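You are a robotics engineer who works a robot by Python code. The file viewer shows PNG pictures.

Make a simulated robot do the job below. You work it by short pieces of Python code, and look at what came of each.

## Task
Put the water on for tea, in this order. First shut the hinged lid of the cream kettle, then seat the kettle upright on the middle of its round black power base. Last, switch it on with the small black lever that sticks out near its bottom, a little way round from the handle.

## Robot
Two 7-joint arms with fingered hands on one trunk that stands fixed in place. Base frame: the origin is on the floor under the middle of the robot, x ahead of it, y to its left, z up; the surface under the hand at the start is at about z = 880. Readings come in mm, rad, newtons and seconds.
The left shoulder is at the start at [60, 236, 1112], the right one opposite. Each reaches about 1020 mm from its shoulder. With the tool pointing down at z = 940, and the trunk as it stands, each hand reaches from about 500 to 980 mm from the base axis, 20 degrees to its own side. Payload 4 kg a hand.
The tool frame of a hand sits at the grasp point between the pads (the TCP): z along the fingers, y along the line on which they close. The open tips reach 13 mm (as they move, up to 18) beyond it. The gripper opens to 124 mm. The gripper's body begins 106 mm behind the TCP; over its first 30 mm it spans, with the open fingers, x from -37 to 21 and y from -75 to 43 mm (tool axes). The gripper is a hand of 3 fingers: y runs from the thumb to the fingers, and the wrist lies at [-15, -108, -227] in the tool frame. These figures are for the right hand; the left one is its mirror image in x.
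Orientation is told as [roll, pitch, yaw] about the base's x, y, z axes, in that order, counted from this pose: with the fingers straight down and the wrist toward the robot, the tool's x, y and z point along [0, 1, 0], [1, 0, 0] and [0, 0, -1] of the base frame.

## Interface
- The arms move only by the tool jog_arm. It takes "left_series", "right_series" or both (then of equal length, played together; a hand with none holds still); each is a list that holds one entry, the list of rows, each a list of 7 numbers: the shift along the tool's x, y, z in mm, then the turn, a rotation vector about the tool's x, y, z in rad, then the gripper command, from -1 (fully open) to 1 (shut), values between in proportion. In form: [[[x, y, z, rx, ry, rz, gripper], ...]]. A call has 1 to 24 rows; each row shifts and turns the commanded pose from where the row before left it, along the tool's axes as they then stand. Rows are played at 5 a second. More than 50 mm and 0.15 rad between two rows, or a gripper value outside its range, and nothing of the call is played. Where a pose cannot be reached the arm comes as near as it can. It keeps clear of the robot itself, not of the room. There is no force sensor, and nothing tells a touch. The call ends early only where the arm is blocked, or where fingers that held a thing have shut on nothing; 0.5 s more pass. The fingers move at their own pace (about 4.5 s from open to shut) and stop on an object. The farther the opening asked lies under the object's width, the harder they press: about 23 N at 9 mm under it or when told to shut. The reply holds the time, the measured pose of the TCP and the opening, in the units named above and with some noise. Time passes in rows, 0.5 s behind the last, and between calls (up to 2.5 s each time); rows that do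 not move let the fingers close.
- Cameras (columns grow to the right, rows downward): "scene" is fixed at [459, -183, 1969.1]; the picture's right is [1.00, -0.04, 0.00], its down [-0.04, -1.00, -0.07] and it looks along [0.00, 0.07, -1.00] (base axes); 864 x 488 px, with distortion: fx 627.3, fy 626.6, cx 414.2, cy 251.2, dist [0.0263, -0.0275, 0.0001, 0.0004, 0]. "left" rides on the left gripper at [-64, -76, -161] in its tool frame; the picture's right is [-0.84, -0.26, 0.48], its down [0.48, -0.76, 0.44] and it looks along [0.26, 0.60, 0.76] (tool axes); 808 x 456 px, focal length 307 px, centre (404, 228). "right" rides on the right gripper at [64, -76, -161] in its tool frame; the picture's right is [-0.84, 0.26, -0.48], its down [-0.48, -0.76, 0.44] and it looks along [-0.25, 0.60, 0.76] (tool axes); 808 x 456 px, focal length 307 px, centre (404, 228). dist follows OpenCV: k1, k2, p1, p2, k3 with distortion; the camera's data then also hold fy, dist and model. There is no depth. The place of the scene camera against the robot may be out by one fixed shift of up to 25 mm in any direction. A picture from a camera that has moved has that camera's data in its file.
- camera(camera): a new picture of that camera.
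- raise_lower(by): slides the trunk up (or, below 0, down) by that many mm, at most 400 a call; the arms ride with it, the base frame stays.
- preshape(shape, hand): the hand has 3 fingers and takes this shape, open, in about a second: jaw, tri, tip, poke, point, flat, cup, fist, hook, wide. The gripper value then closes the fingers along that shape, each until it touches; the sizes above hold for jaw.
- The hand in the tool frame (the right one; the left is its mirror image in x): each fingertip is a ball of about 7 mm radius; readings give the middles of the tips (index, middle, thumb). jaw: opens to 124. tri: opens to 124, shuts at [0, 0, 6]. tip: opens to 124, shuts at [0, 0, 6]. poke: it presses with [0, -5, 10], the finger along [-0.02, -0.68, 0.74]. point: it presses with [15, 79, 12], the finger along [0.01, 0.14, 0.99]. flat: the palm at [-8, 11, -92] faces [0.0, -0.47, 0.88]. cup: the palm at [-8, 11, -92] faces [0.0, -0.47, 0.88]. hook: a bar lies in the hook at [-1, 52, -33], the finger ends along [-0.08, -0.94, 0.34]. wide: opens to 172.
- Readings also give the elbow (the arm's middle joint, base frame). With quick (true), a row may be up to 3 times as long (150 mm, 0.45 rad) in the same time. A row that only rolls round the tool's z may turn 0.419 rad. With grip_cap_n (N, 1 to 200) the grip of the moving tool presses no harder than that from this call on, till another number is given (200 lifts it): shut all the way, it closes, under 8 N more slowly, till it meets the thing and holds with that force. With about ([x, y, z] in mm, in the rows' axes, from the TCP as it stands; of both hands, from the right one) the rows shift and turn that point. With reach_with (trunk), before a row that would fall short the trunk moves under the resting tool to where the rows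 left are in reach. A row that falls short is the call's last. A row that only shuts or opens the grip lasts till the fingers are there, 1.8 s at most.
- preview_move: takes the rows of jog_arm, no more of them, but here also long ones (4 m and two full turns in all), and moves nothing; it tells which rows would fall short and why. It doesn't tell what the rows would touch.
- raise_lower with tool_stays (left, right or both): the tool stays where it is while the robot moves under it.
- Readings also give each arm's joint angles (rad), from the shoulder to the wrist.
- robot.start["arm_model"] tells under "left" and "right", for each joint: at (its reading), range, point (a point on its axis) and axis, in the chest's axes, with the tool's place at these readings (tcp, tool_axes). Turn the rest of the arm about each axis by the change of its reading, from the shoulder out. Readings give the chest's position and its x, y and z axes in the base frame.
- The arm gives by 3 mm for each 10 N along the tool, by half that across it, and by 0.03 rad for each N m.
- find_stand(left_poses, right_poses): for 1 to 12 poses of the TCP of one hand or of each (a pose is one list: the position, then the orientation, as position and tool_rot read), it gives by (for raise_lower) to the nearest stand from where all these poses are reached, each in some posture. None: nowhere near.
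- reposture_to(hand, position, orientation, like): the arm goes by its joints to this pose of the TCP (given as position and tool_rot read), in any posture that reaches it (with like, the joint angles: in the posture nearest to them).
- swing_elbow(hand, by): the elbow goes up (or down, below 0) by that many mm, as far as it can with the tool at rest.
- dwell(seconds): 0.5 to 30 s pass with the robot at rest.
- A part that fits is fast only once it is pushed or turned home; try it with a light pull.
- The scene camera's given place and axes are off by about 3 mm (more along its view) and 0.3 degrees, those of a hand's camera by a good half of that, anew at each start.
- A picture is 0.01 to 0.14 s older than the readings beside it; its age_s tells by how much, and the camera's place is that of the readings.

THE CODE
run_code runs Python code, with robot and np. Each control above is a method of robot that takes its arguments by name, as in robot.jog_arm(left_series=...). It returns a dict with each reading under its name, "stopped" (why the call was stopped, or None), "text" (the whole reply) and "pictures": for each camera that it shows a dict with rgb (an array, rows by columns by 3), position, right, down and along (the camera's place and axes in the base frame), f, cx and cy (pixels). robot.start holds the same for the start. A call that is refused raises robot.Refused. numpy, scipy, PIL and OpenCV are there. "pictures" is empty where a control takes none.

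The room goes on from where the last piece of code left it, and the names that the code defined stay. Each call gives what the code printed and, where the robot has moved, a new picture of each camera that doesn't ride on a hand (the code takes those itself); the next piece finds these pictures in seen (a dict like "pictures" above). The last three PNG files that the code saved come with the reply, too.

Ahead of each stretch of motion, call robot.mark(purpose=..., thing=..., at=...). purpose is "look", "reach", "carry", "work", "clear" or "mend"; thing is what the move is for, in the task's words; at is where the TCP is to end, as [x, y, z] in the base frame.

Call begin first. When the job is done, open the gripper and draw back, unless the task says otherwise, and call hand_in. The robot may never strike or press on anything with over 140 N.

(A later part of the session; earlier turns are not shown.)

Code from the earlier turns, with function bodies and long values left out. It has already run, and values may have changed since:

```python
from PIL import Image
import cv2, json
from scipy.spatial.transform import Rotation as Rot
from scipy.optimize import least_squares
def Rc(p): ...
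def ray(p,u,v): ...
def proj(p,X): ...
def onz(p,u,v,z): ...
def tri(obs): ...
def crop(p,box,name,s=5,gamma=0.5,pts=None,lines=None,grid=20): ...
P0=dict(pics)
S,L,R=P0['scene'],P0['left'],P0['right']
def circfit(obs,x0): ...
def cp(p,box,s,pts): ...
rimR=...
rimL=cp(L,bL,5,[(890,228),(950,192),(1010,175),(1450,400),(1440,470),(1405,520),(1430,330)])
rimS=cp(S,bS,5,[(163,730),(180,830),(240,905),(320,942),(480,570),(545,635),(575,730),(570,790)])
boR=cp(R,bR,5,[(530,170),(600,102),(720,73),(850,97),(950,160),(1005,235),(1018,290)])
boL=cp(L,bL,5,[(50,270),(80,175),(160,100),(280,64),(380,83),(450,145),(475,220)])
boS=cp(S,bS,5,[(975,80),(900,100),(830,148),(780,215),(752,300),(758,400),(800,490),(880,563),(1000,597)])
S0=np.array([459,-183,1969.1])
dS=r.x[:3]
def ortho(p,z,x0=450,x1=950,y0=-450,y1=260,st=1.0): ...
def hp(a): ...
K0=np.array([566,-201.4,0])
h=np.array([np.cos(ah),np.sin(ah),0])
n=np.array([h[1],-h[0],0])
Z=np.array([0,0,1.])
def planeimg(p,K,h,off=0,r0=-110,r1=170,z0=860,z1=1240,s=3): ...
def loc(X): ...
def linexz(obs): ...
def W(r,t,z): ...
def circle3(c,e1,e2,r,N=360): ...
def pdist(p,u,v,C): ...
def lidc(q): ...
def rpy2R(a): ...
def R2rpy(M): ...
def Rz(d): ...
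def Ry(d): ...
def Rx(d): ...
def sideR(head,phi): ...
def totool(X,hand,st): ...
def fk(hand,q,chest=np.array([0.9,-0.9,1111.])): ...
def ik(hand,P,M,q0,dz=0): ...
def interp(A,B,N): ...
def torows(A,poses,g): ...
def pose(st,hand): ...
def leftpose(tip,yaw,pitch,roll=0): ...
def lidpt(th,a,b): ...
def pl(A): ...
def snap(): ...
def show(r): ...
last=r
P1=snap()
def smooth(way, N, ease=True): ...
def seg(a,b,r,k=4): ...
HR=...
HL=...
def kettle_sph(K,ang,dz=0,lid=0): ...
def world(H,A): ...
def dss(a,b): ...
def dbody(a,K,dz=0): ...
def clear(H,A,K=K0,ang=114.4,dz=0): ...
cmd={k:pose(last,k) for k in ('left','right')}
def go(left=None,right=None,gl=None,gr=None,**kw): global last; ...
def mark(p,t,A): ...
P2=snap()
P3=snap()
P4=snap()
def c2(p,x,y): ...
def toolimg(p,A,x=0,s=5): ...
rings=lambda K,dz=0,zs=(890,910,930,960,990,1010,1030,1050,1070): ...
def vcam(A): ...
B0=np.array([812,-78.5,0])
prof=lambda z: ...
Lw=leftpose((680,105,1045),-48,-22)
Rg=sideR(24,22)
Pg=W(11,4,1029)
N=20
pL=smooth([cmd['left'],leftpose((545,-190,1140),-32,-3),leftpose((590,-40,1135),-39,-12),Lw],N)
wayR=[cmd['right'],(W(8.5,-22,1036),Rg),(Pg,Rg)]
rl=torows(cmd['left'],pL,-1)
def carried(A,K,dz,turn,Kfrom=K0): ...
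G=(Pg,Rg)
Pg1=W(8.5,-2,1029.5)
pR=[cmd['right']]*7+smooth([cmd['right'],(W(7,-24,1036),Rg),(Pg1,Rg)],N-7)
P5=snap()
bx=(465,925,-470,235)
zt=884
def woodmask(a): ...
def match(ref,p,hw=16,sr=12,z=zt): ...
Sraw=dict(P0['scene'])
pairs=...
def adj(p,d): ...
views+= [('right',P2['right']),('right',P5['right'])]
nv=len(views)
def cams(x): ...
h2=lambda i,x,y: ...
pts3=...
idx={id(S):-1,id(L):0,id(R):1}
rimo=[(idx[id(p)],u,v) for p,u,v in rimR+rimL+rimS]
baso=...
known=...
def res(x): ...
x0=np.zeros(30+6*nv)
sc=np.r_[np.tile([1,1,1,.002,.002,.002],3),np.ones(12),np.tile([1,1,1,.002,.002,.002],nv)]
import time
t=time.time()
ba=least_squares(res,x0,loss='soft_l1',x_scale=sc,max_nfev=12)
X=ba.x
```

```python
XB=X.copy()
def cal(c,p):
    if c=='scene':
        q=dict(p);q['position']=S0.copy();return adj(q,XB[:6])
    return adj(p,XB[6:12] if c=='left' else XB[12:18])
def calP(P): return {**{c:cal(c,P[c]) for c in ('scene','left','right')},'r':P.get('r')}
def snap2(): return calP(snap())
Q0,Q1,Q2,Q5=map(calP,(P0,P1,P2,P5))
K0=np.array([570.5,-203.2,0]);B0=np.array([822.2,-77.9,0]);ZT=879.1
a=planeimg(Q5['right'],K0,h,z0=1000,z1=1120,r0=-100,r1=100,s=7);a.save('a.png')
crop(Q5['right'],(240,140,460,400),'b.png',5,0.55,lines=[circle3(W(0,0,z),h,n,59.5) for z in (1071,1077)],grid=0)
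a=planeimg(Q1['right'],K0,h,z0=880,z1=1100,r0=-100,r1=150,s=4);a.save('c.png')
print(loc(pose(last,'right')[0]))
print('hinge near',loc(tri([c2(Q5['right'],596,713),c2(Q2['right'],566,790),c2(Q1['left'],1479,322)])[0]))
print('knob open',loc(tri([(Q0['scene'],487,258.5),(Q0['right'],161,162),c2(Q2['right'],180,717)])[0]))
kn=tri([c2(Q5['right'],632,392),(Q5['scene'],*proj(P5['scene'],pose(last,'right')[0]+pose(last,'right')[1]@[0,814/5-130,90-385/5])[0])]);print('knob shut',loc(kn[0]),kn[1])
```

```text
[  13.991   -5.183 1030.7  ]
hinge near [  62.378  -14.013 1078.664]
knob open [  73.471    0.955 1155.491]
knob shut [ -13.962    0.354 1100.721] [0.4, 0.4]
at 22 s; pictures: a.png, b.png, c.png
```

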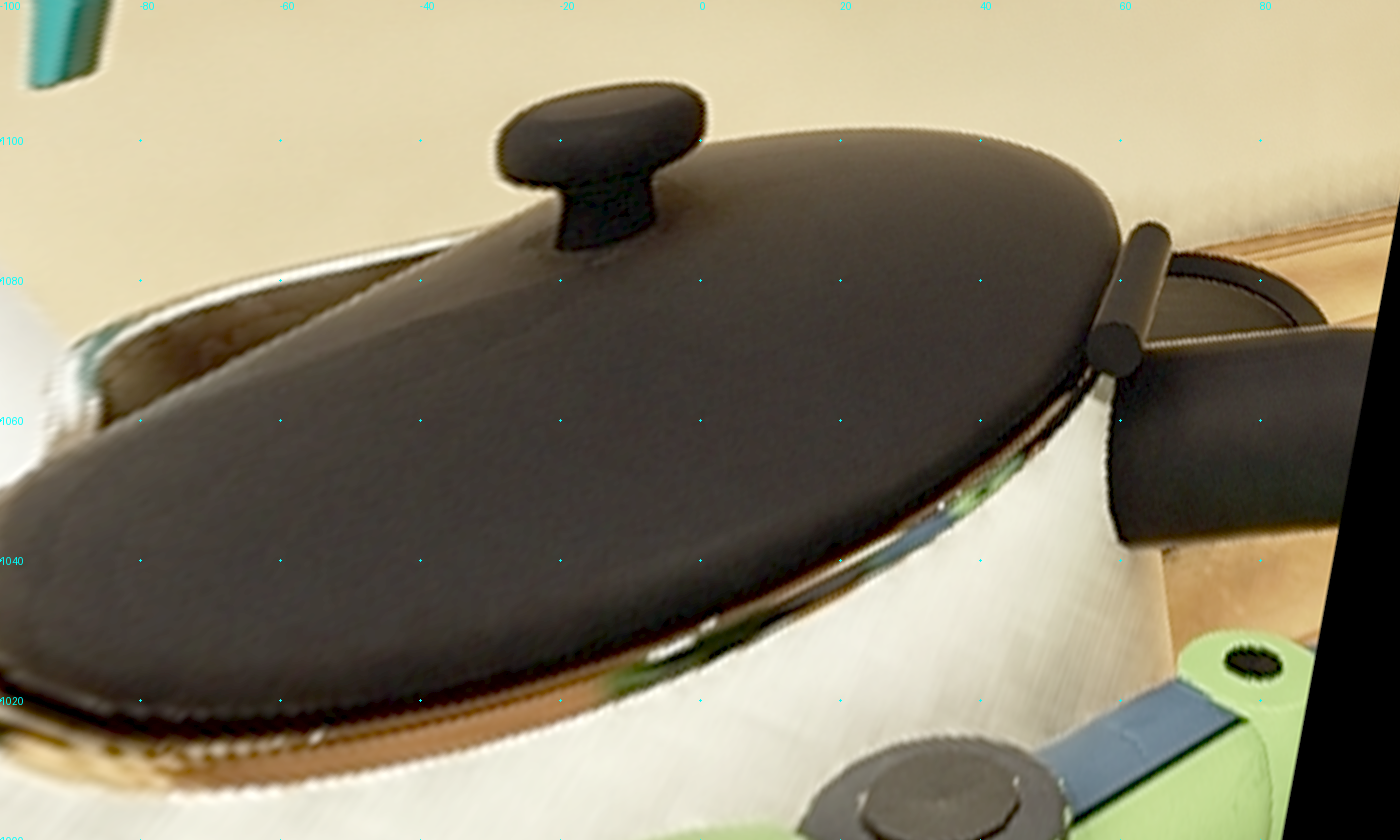

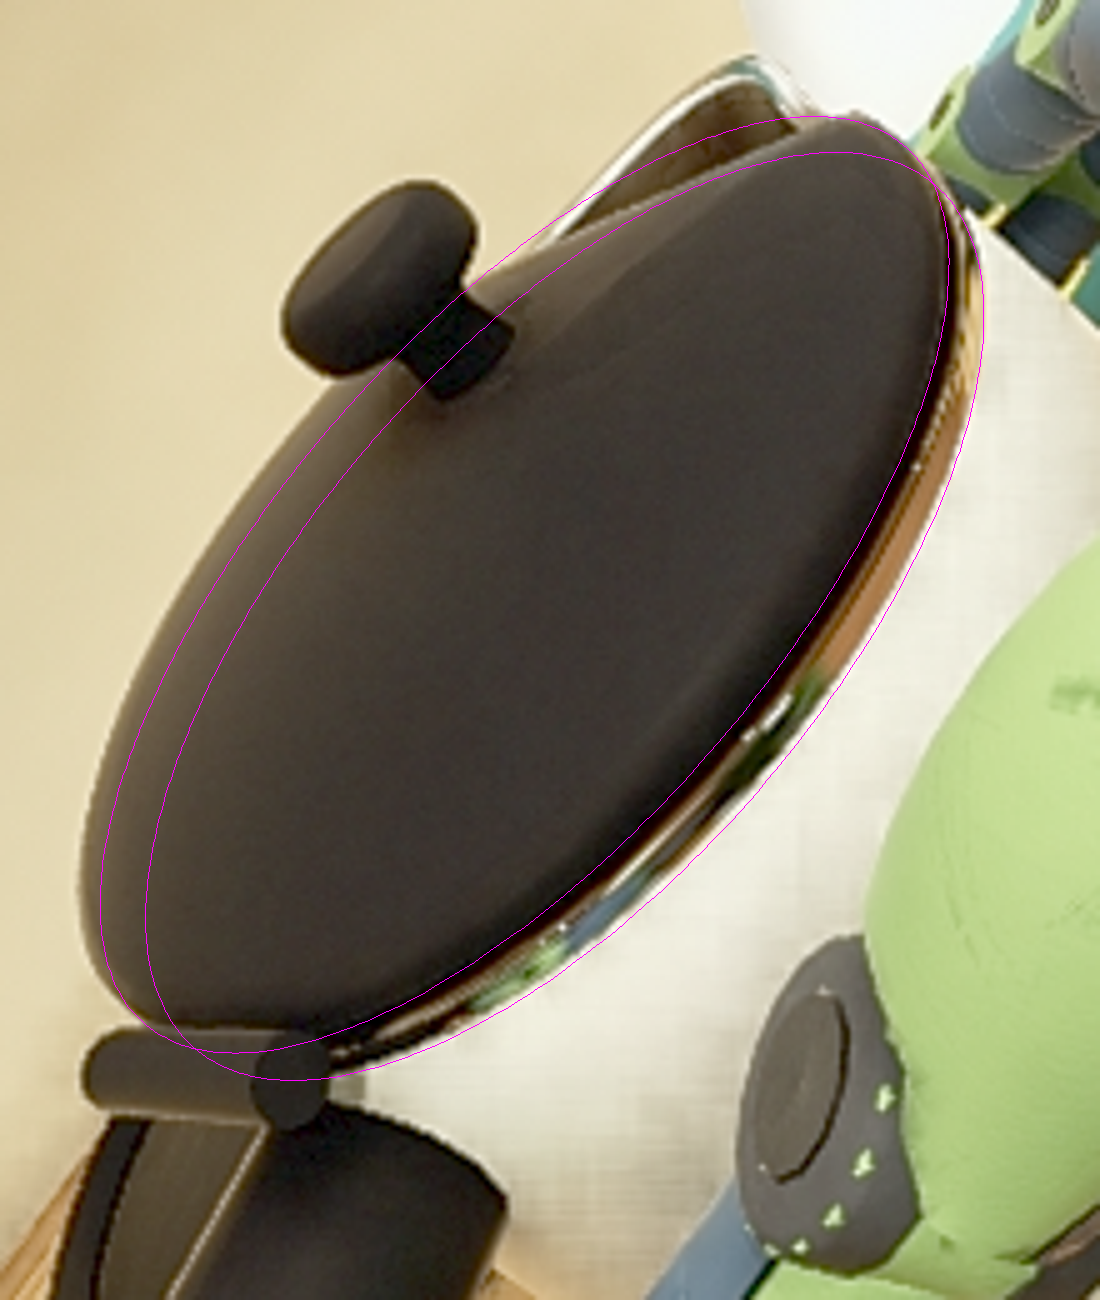

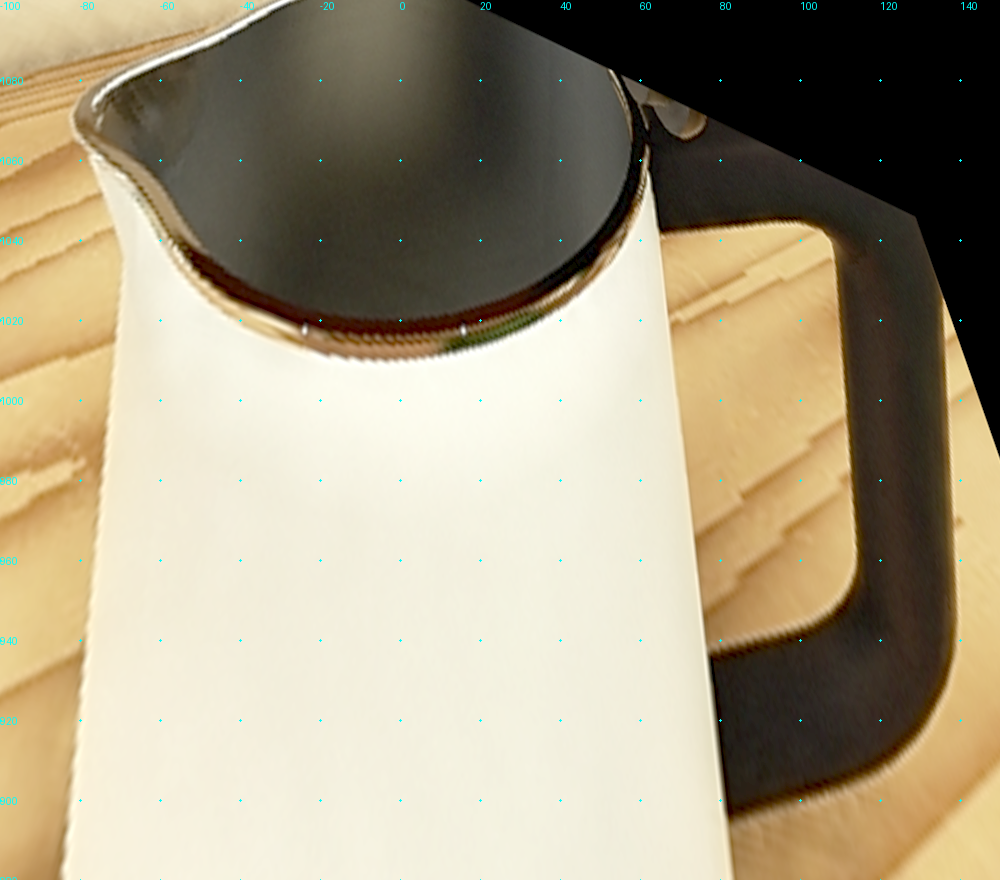

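```python
G=(W(10.5,4,1027),Rg); mark('reach','cream kettle',G)
pR=interp(cmd['right'],G,3)+[G]*3
r=go(right=pR,gr=[-.88,-.88,-.88,-.84,1,1])
Q6=snap2()
for c,f in (('left','a.png'),('right','b.png')): crop(Q6[c],(0,0,808,456),f,2,0.7,grid=40,lines=[circle3(W(0,0,ZT),h,n,77),circle3(W(0,0,1071),h,n,59.5),circle3(B0+900.7*Z,h,n,90.3)])
toolimg(Q6['scene'],pose(last,'right'))[0].save('c.png')
```

```text
right err [ 1.3 -2.3  2.7] [-0.007  0.002 -0.002]
None {'time': 24.9, 'left_position': [640.2, 169.8, 1020.6], 'left_tool_rot': [-0.003, -0.389, -0.834], 'left_width': 0.0, 'left_fingertips': [[-15.0, 77.9, 5.1], [9.9, -11.7, -71.0], [-20.0, 50.0, -30.6]], 'left_joint angles': [-0.026, 0.152, 0.038, 1.709, 0.654, 0.679, -1.286], 'left_elbow': [157.6, 362.3, 1245.3], 'right_position': [571.1, -194.3, 1029.7], 'right_tool_rot': [1.182, -0.006, -1.154], 'right_width': 112.3, 'right_fingertips': [[9.0, 70.2, 3.3], [-7.8, 74.1, 2.9], [0.0, -65.5, 1.6]], 'right_joint angles': [1.204, -0.771, 1.196, 2.405, 0.173, -0.206, 1.545], 'right_elbow': [-1.6, -89.1, 1248.0], 'chest position': [1.7, -1.0, 881.8]}
at 25 s; pictures: scene, a.png, b.png, c.png
```

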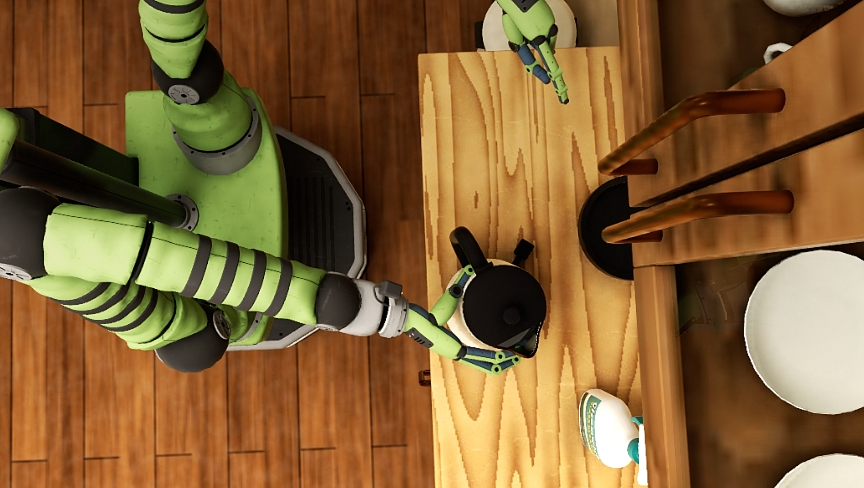

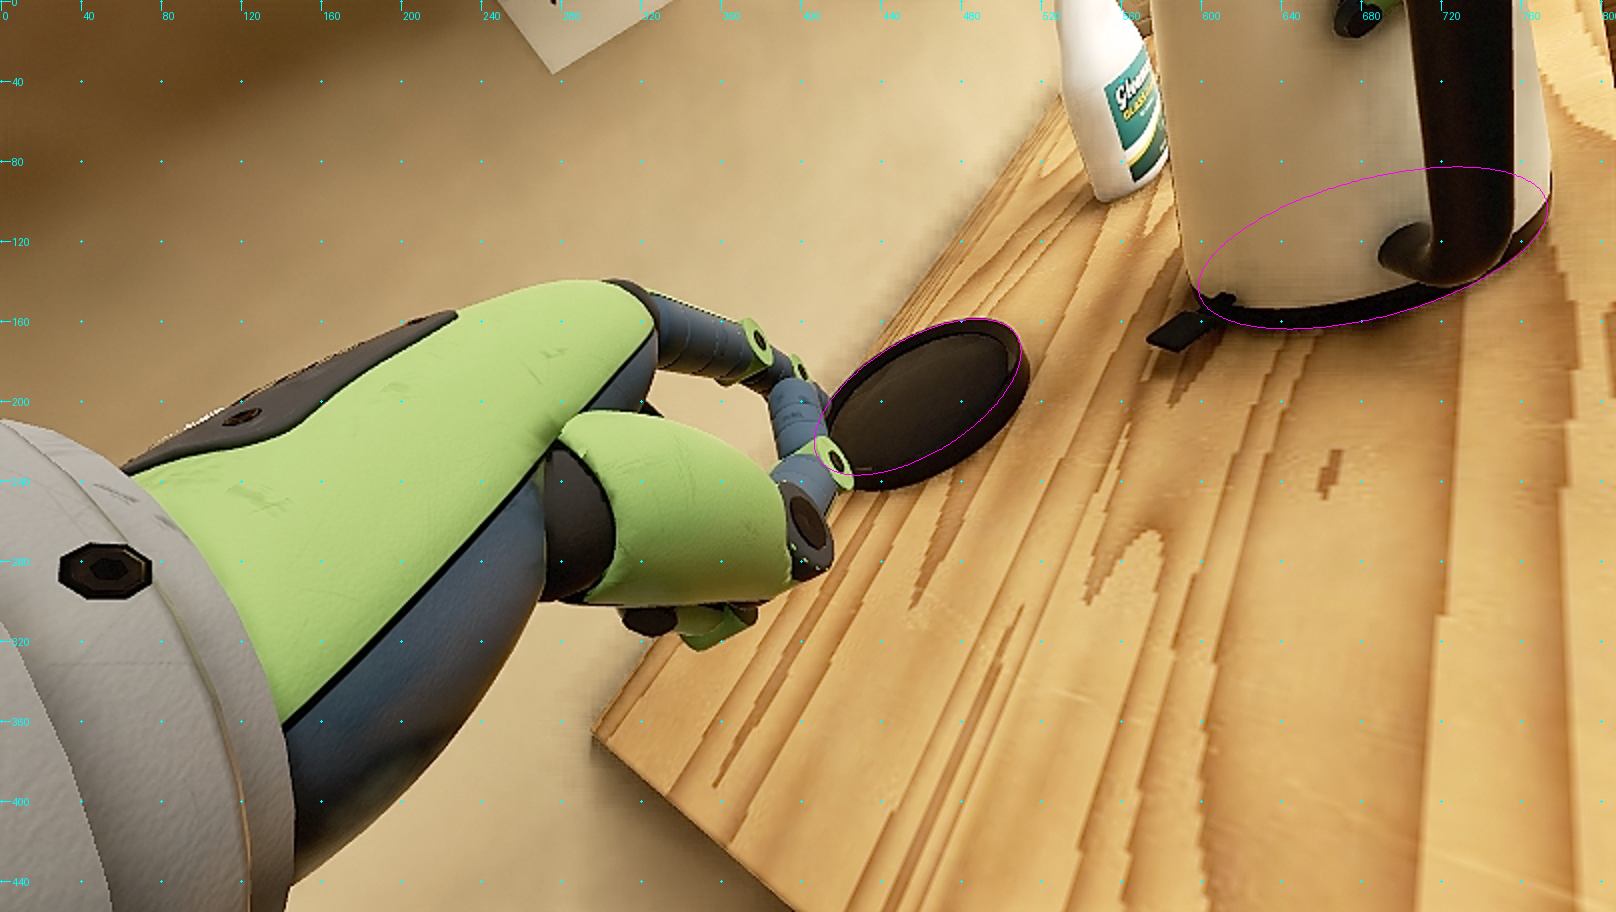

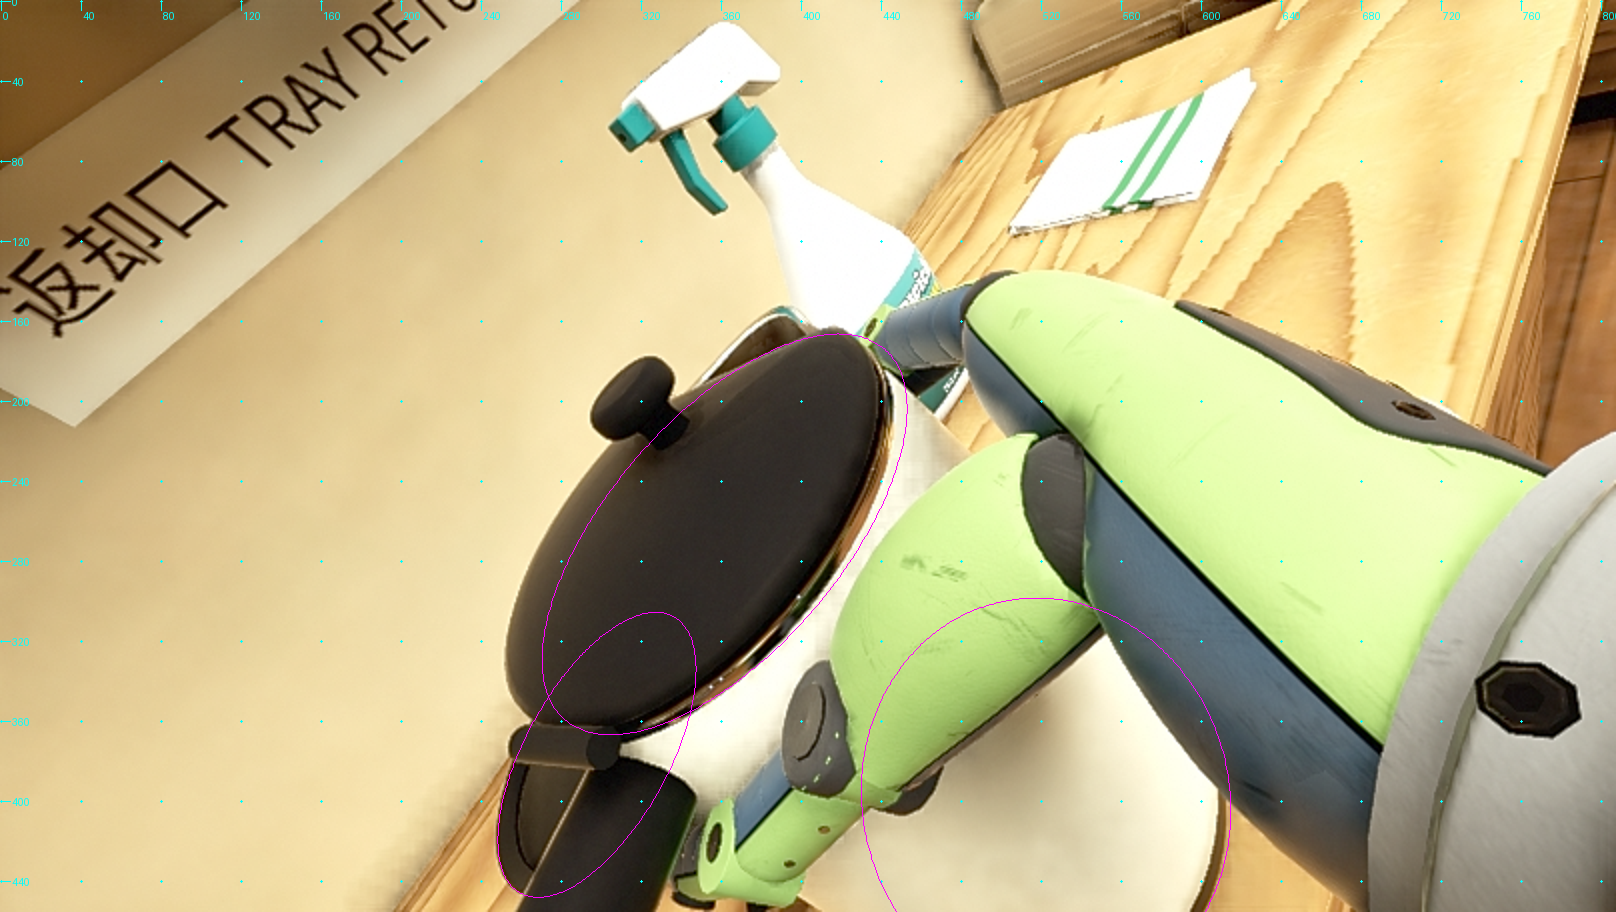

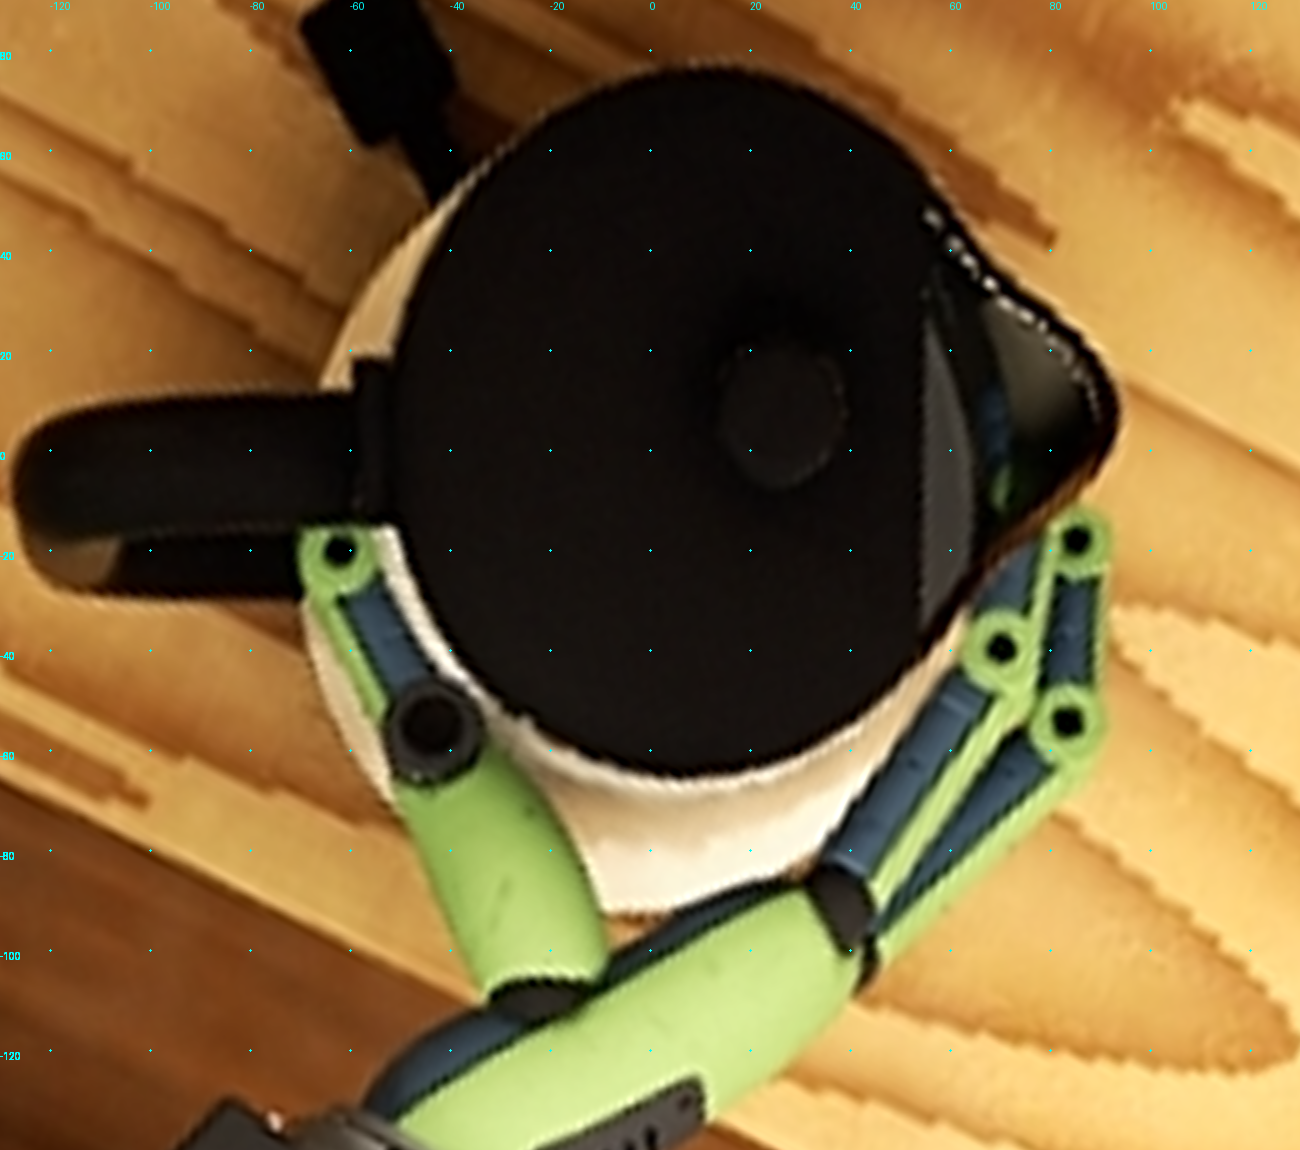

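```python
mark('carry','cream kettle',carried(G,B0,16,25))
U=(G[0]+32*Z,G[1])
r=go(right=smooth([G,U],7))
Q7=snap2()
for c,f in (('left','a.png'),('right','b.png')): crop(Q7[c],(0,0,808,456),f,2,0.7,grid=40,lines=[circle3(W(0,0,ZT+32),h,n,77),circle3(W(0,0,1071+32),h,n,59.5),circle3(B0+900.7*Z,h,n,90.3)])
toolimg(Q7['scene'],pose(last,'right'))[0].save('c.png')
```

```text
right err [-0.2 -0.1  0.7] [-0.002 -0.     0.001]
None {'time': 26.7, 'left_position': [640.1, 170.1, 1020.8], 'left_tool_rot': [-0.003, -0.389, -0.834], 'left_width': 0.0, 'left_fingertips': [[-15.0, 77.9, 5.1], [9.9, -11.7, -71.0], [-20.0, 50.0, -30.6]], 'left_joint angles': [-0.028, 0.152, 0.038, 1.709, 0.653, 0.679, -1.285], 'left_elbow': [157.6, 362.3, 1245.3], 'right_position': [569.6, -192.1, 1059.7], 'right_tool_rot': [1.186, -0.002, -1.151], 'right_width': 119.4, 'right_fingertips': [[7.0, 72.3, 3.8], [-9.7, 74.9, 2.7], [-1.0, -65.5, 2.3]], 'right_joint angles': [1.145, -0.773, 1.126, 2.351, 0.166, -0.115, 1.524], 'right_elbow': [-18.7, -95.4, 1247.3], 'chest position': [1.9, -0.8, 881.7]}
at 27 s; pictures: scene, a.png, b.png, c.png
```

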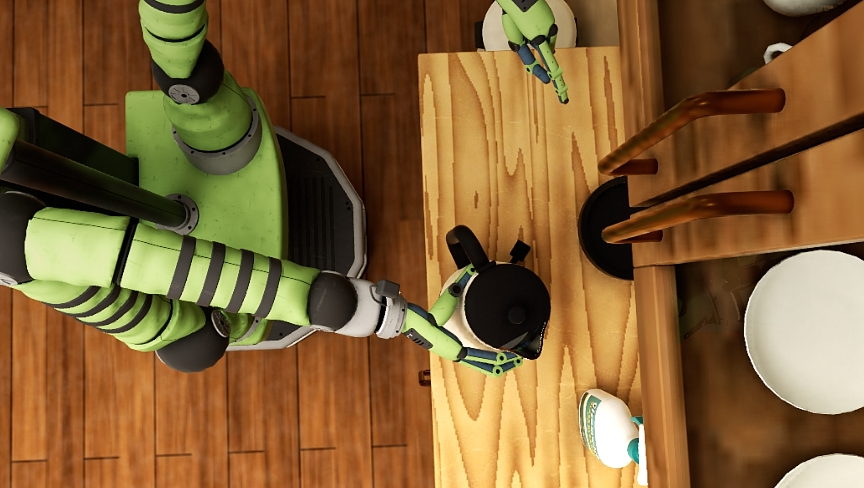

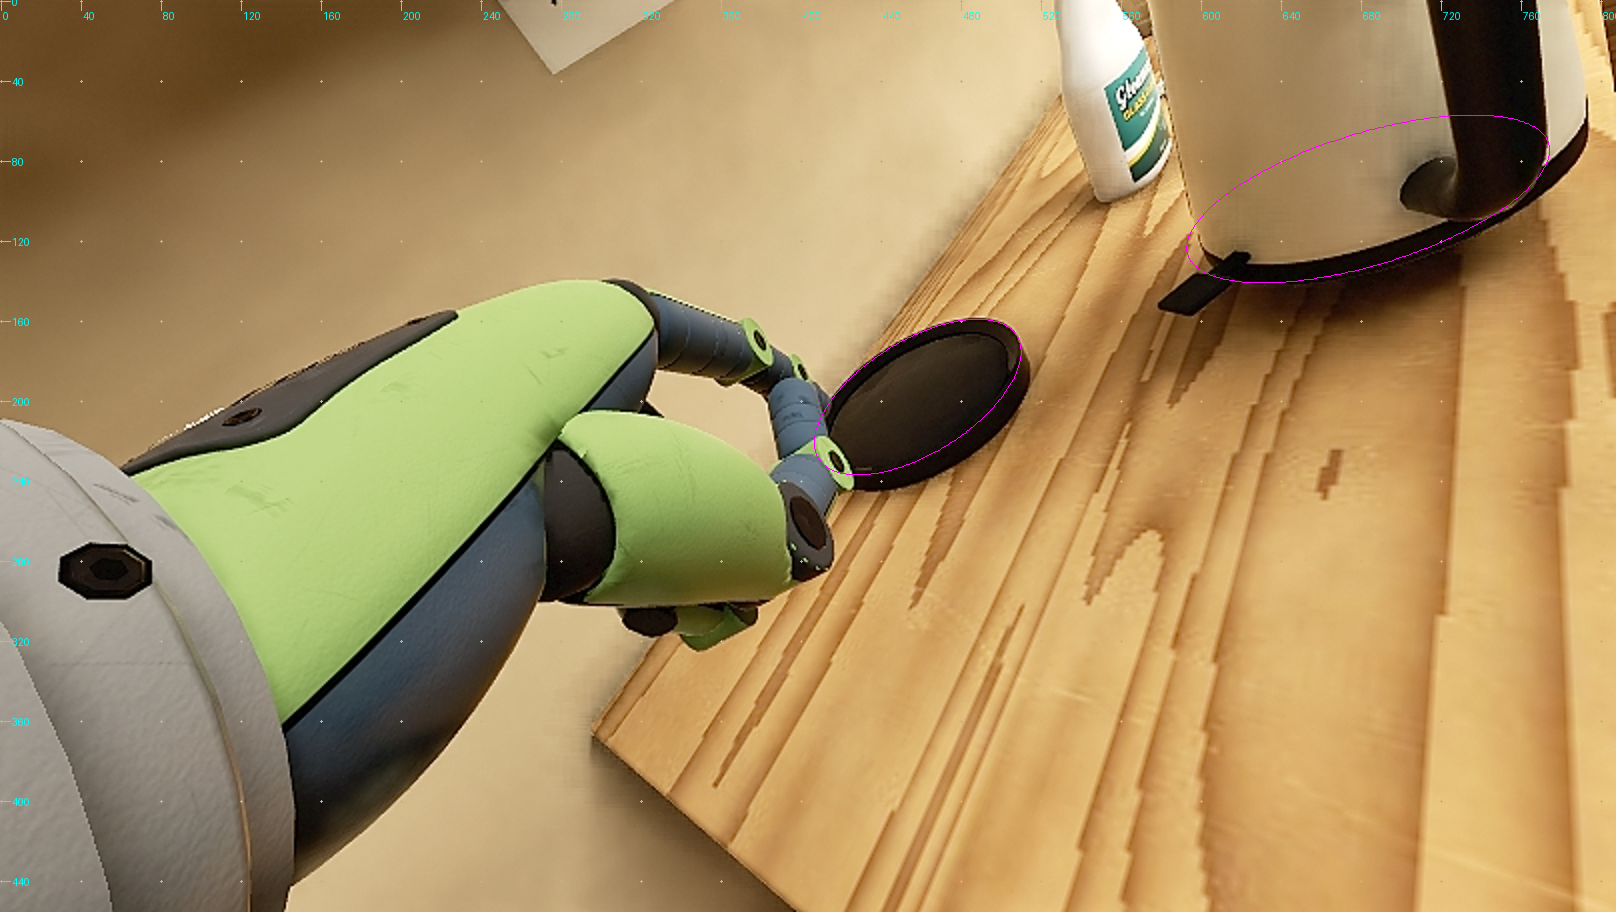

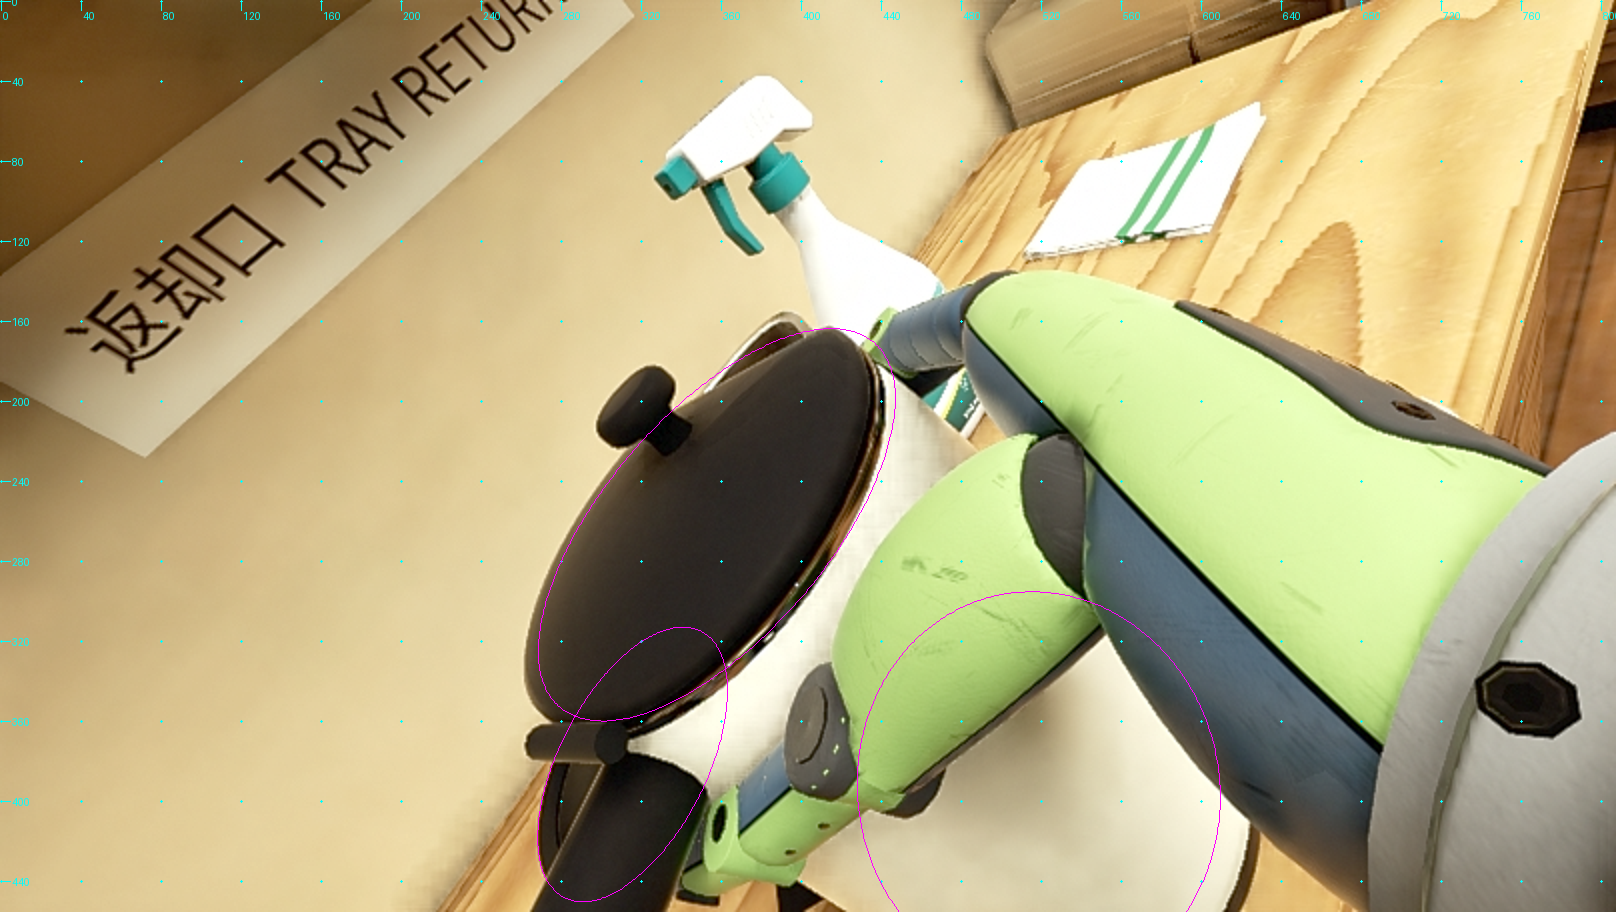

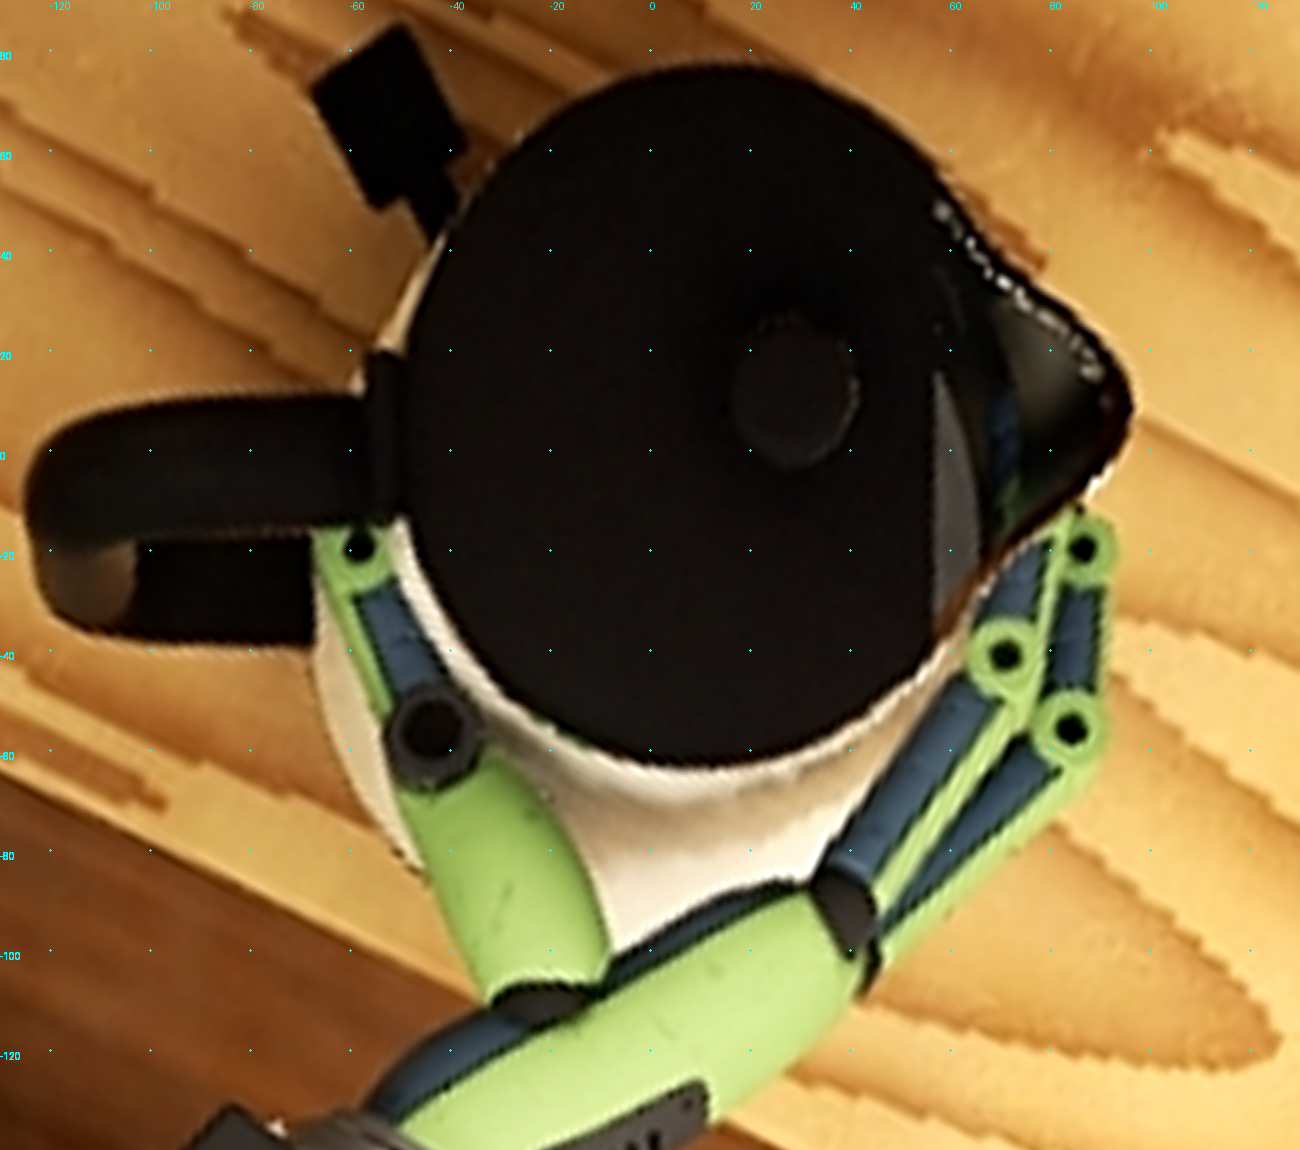

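```python
from scipy.ndimage import map_coordinates
def edge(p,u,v,nu,nv,w=3,sign=0):
    g=p['rgb'].astype(float).mean(2); s=np.arange(-w,w+.01,.1)
    val=sum(map_coordinates(g,[v+s*nv+k*nu,u+s*nu-k*nv],order=1) for k in (-1,0,1))/3
    d=np.convolve(np.gradient(val,.1),np.hanning(15)/7,'same'); d=abs(d) if sign==0 else d*sign
    i=d.argmax(); return u+s[i]*nu,v+s[i]*nv,d[i]
# kettle frame: x to handle, z up, origin bottom centre
def KP(K,ang,z): return (K*[1,1,0]+z*Z,Rz(ang))
def kw(T,X): return np.atleast_2d(X)@T[1].T+T[0]
def kc(T,r,z,a=None):
    a=np.radians(np.arange(0,361,1.) if a is None else np.array(a,float)); return kw(T,np.stack([r*np.cos(a),r*np.sin(a),np.full(len(a),z)],1))
def edges(p,T,r,z,angs,w=3,sign=0,thr=12):
    angs=np.array(angs,float);a=proj(p,kc(T,r,z,angs));b=proj(p,kc(T,r,z,angs+1));o=[]
    for x,y in zip(a,b):
        t=(y-x)/np.linalg.norm(y-x);u,v,s=edge(p,*x,-t[1],t[0],w,sign)
        if s>thr: o.append((p,u,v))
    return o
T0=KP(K0,114.4,ZT)
Cs=cams(XB)
band=edges(Cs[6],T0,78.5,10,list(range(-50,-5,5))+list(range(20,45,5))+[-75,-80,-85],4,-1)+edges(Cs[8],T0,78.5,10,range(50,85,5),4,-1)+edges(Cs[3],T0,78.5,10,range(60,130,6),3,-1)+edges(Cs[4],T0,78.5,10,range(15,70,6),3,-1)+edges(Cs[2],T0,78.5,10,range(15,50,6),3,-1)
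r=least_squares(lambda q:[pdist(*o,circle3([q[0],q[1],q[2]],h,n,q[3])) for o in band],[570,-203,889,78.5],loss='soft_l1');print(r.x,r.fun.round(1))
crop(Q5['left'],(560,120,640,190),'a.png',12,0.5,grid=10)
crop(Q7['left'],(560,105,640,175),'b.png',12,0.5,grid=10)
crop(Q5['scene'],(440,220,560,370),'t1.png',6,0.6,grid=10);crop(Q7['scene'],(440,220,560,370),'t2.png',6,0.6,grid=10)
Image.fromarray(np.hstack([np.array(Image.open(f)) for f in ('t1.png','t2.png')])).save('c.png')
import os;os.remove('t1.png');os.remove('t2.png')
```

```text
[ 569.537 -203.162  894.045   77.961] [ 0.1  6.3  2.2 -0.4 -0.6 -0.8 -0.1  0.4  0.5  1.9  1.7  1.5  1.5  1.4  1.5  1.1 -0.3 -0.6 -0.6 -0.5 -0.6 -1.1 -0.4 -0.7 -0.4 -0.4 -0.3 -0.2 -0.2
 -0.6 -0.5 -0.5 -0.7 -0.6 -0.5 -0.7 -0.6 -0.5 -0.5 -0.5 -0.6 -1.  -0.6 -0.3]
at 27 s; pictures: a.png, b.png, c.png
```

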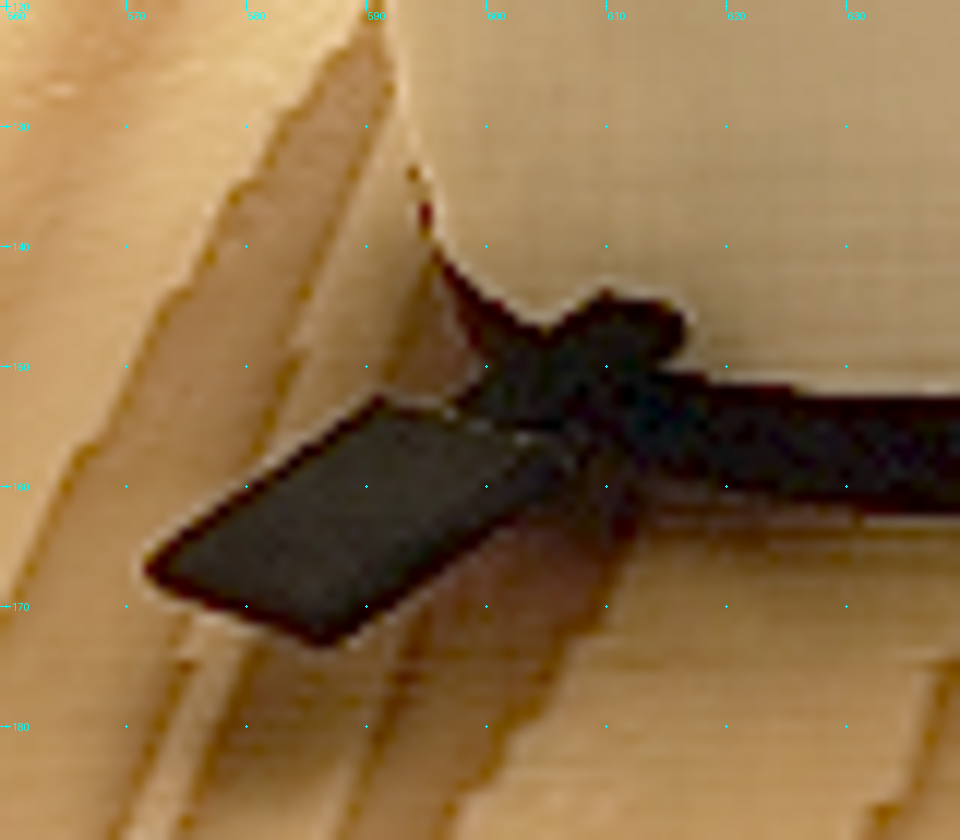

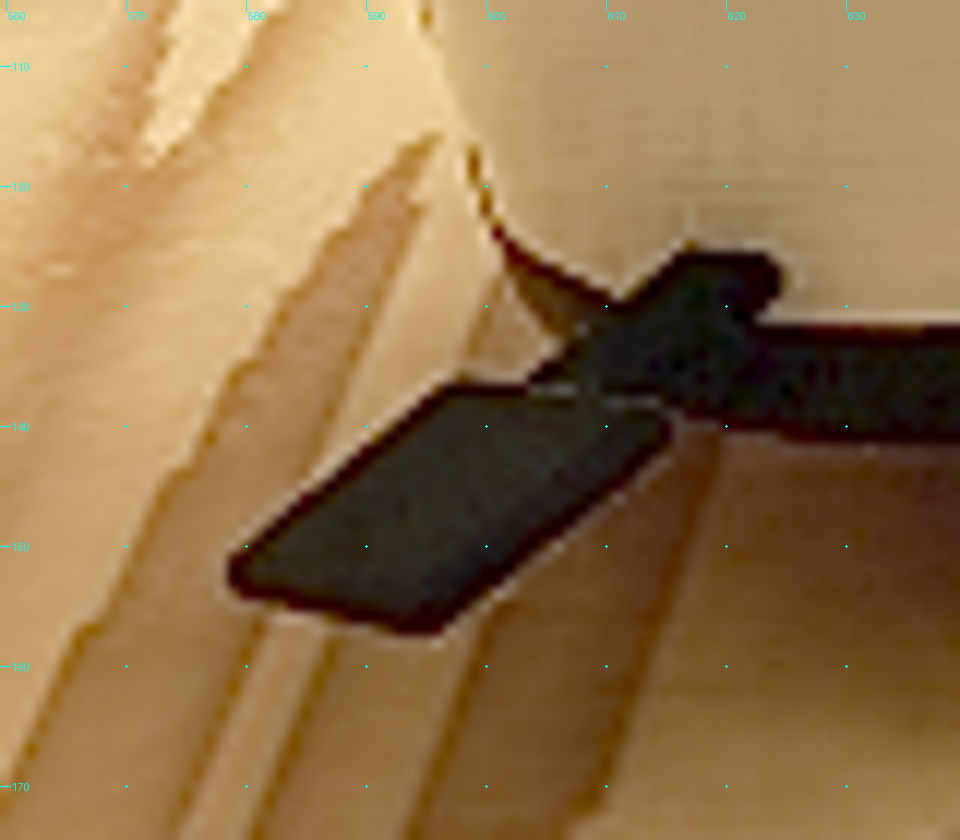

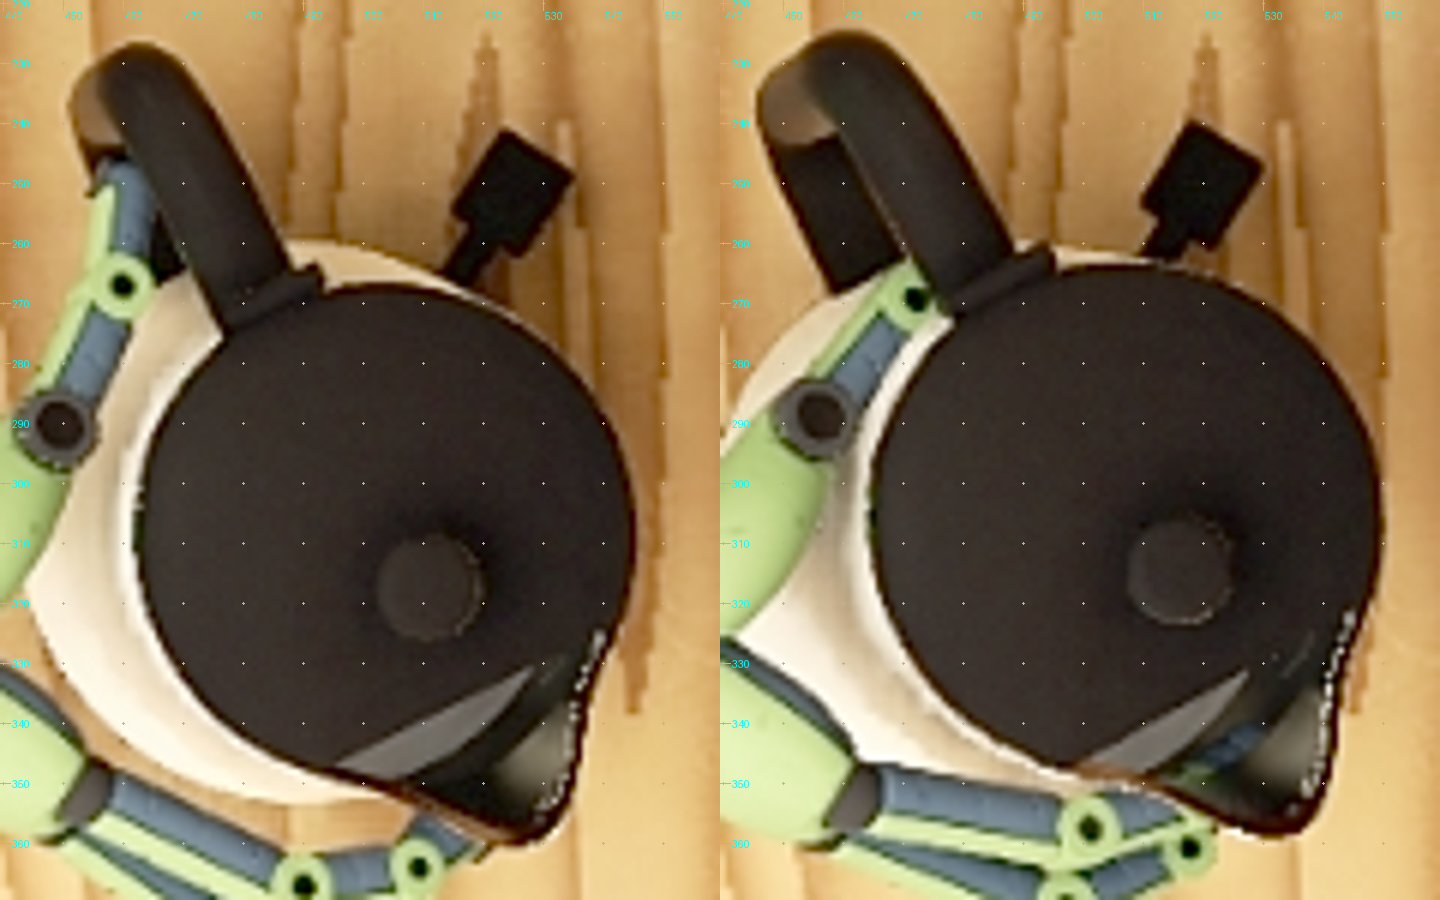

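```python
def s6(p,x,y,o=0): return (p,(x-o)/6+440-.5,y/6+220-.5)
def l12(p,x,y,v0): return (p,x/12+560-.5,y/12+v0-.5)
S5,L5,R5=Q5['scene'],Q5['left'],Q5['right'];S7,L7,R7=Q7['scene'],Q7['left'],Q7['right']
F5={'lvA':[s6(S5,573,177),l12(L5,141,570,120)],'lvB':[s6(S5,503,128),l12(L5,325,642,120)],'lvC':[s6(S5,518,258),l12(L5,378,398,120)],'knob':[s6(S5,431,586),c2(R5,632,392)],'hN':[s6(S5,226,322),c2(R5,596,713)],'hF':[s6(S5,321,275),c2(R5,519,710)]}
F7={'lvA':[s6(S7,1263,166,720),l12(L7,225,570,105)],'lvB':[s6(S7,1190,120,720),l12(L7,432,628,105)],'lvC':[s6(S7,1211,251,720),l12(L7,450,381,105)],'knob':[s6(S7,1181,567,720),c2(R7,636,406)],'hN':[s6(S7,951,306,720),c2(R7,611,743)],'hF':[s6(S7,1050,254,720),c2(R7,531,741)]}
MOD={k:T0[1].T@(tri(v)[0]-T0[0]) for k,v in F5.items()}
print({k:(v.round(1),tri(F5[k])[1]) for k,v in MOD.items()})
def kabsch(A,B):
    a,b=A.mean(0),B.mean(0);Rr,_=Rot.align_vectors(B-b,A-a);M=Rr.as_matrix();return (b-M@a,M)
A=np.array(list(MOD.values()));B=np.array([tri(F7[k])[0] for k in MOD]);T7=kabsch(A,B)
print(T7[0],T7[1][:,2],np.degrees(np.arccos(T7[1][2,2])),np.degrees(np.arctan2(T7[1][1,0],T7[1][0,0])),(kw(T7,A)-B).round(1))
print('lean along h,n',np.degrees(T7[1][:,2]@h),np.degrees(T7[1][:,2]@n))
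kl=lambda T:[kc(T,78,14),kc(T,73,0),kc(T,59.3,193)]
crop(L7,(560,30,808,180),'a.png',6,0.6,lines=kl(T7),grid=0)
crop(R7,(240,140,680,456),'b.png',3,0.6,lines=kl(T7),grid=0)
crop(Cs[6],(400,145,530,255),'c.png',10,0.45,lines=[circle3(B0+900.7*Z,h,n,90.3),circle3(B0+900.7*Z,h,n,82)],grid=0)
```

```text
{'lvA': (array([  51.4, -114.7,   23.6]), [0.7, 0.7]), 'lvB': (array([  72.8, -103. ,   22.7]), [0.0, 0.0]), 'lvC': (array([ 37.9, -90. ,  24.6]), [0.6, 0.6]), 'knob': (array([-13.7,  -0.8, 221.6]), [0.1, 0.1]), 'hN': (array([ 61.3,  11. , 197.7]), [0.3, 0.3]), 'hF': (array([ 61.9, -13.8, 201.1]), [1.1, 1.1])}
[ 560.643 -205.32   906.941] [0.055 0.029 0.998] 3.553572864334242 116.69598644900755 [[ 0.2 -0.1 -0.4]
 [ 0.   0.1  0.3]
 [-0.3 -0.1  0.4]
 [ 0.1 -0.1  0. ]
 [ 0.4 -0.1 -0.1]
 [-0.4  0.2 -0.2]]
lean along h,n 0.24357410818876876 3.542932159420879
at 27 s; pictures: a.png, b.png, c.png
```

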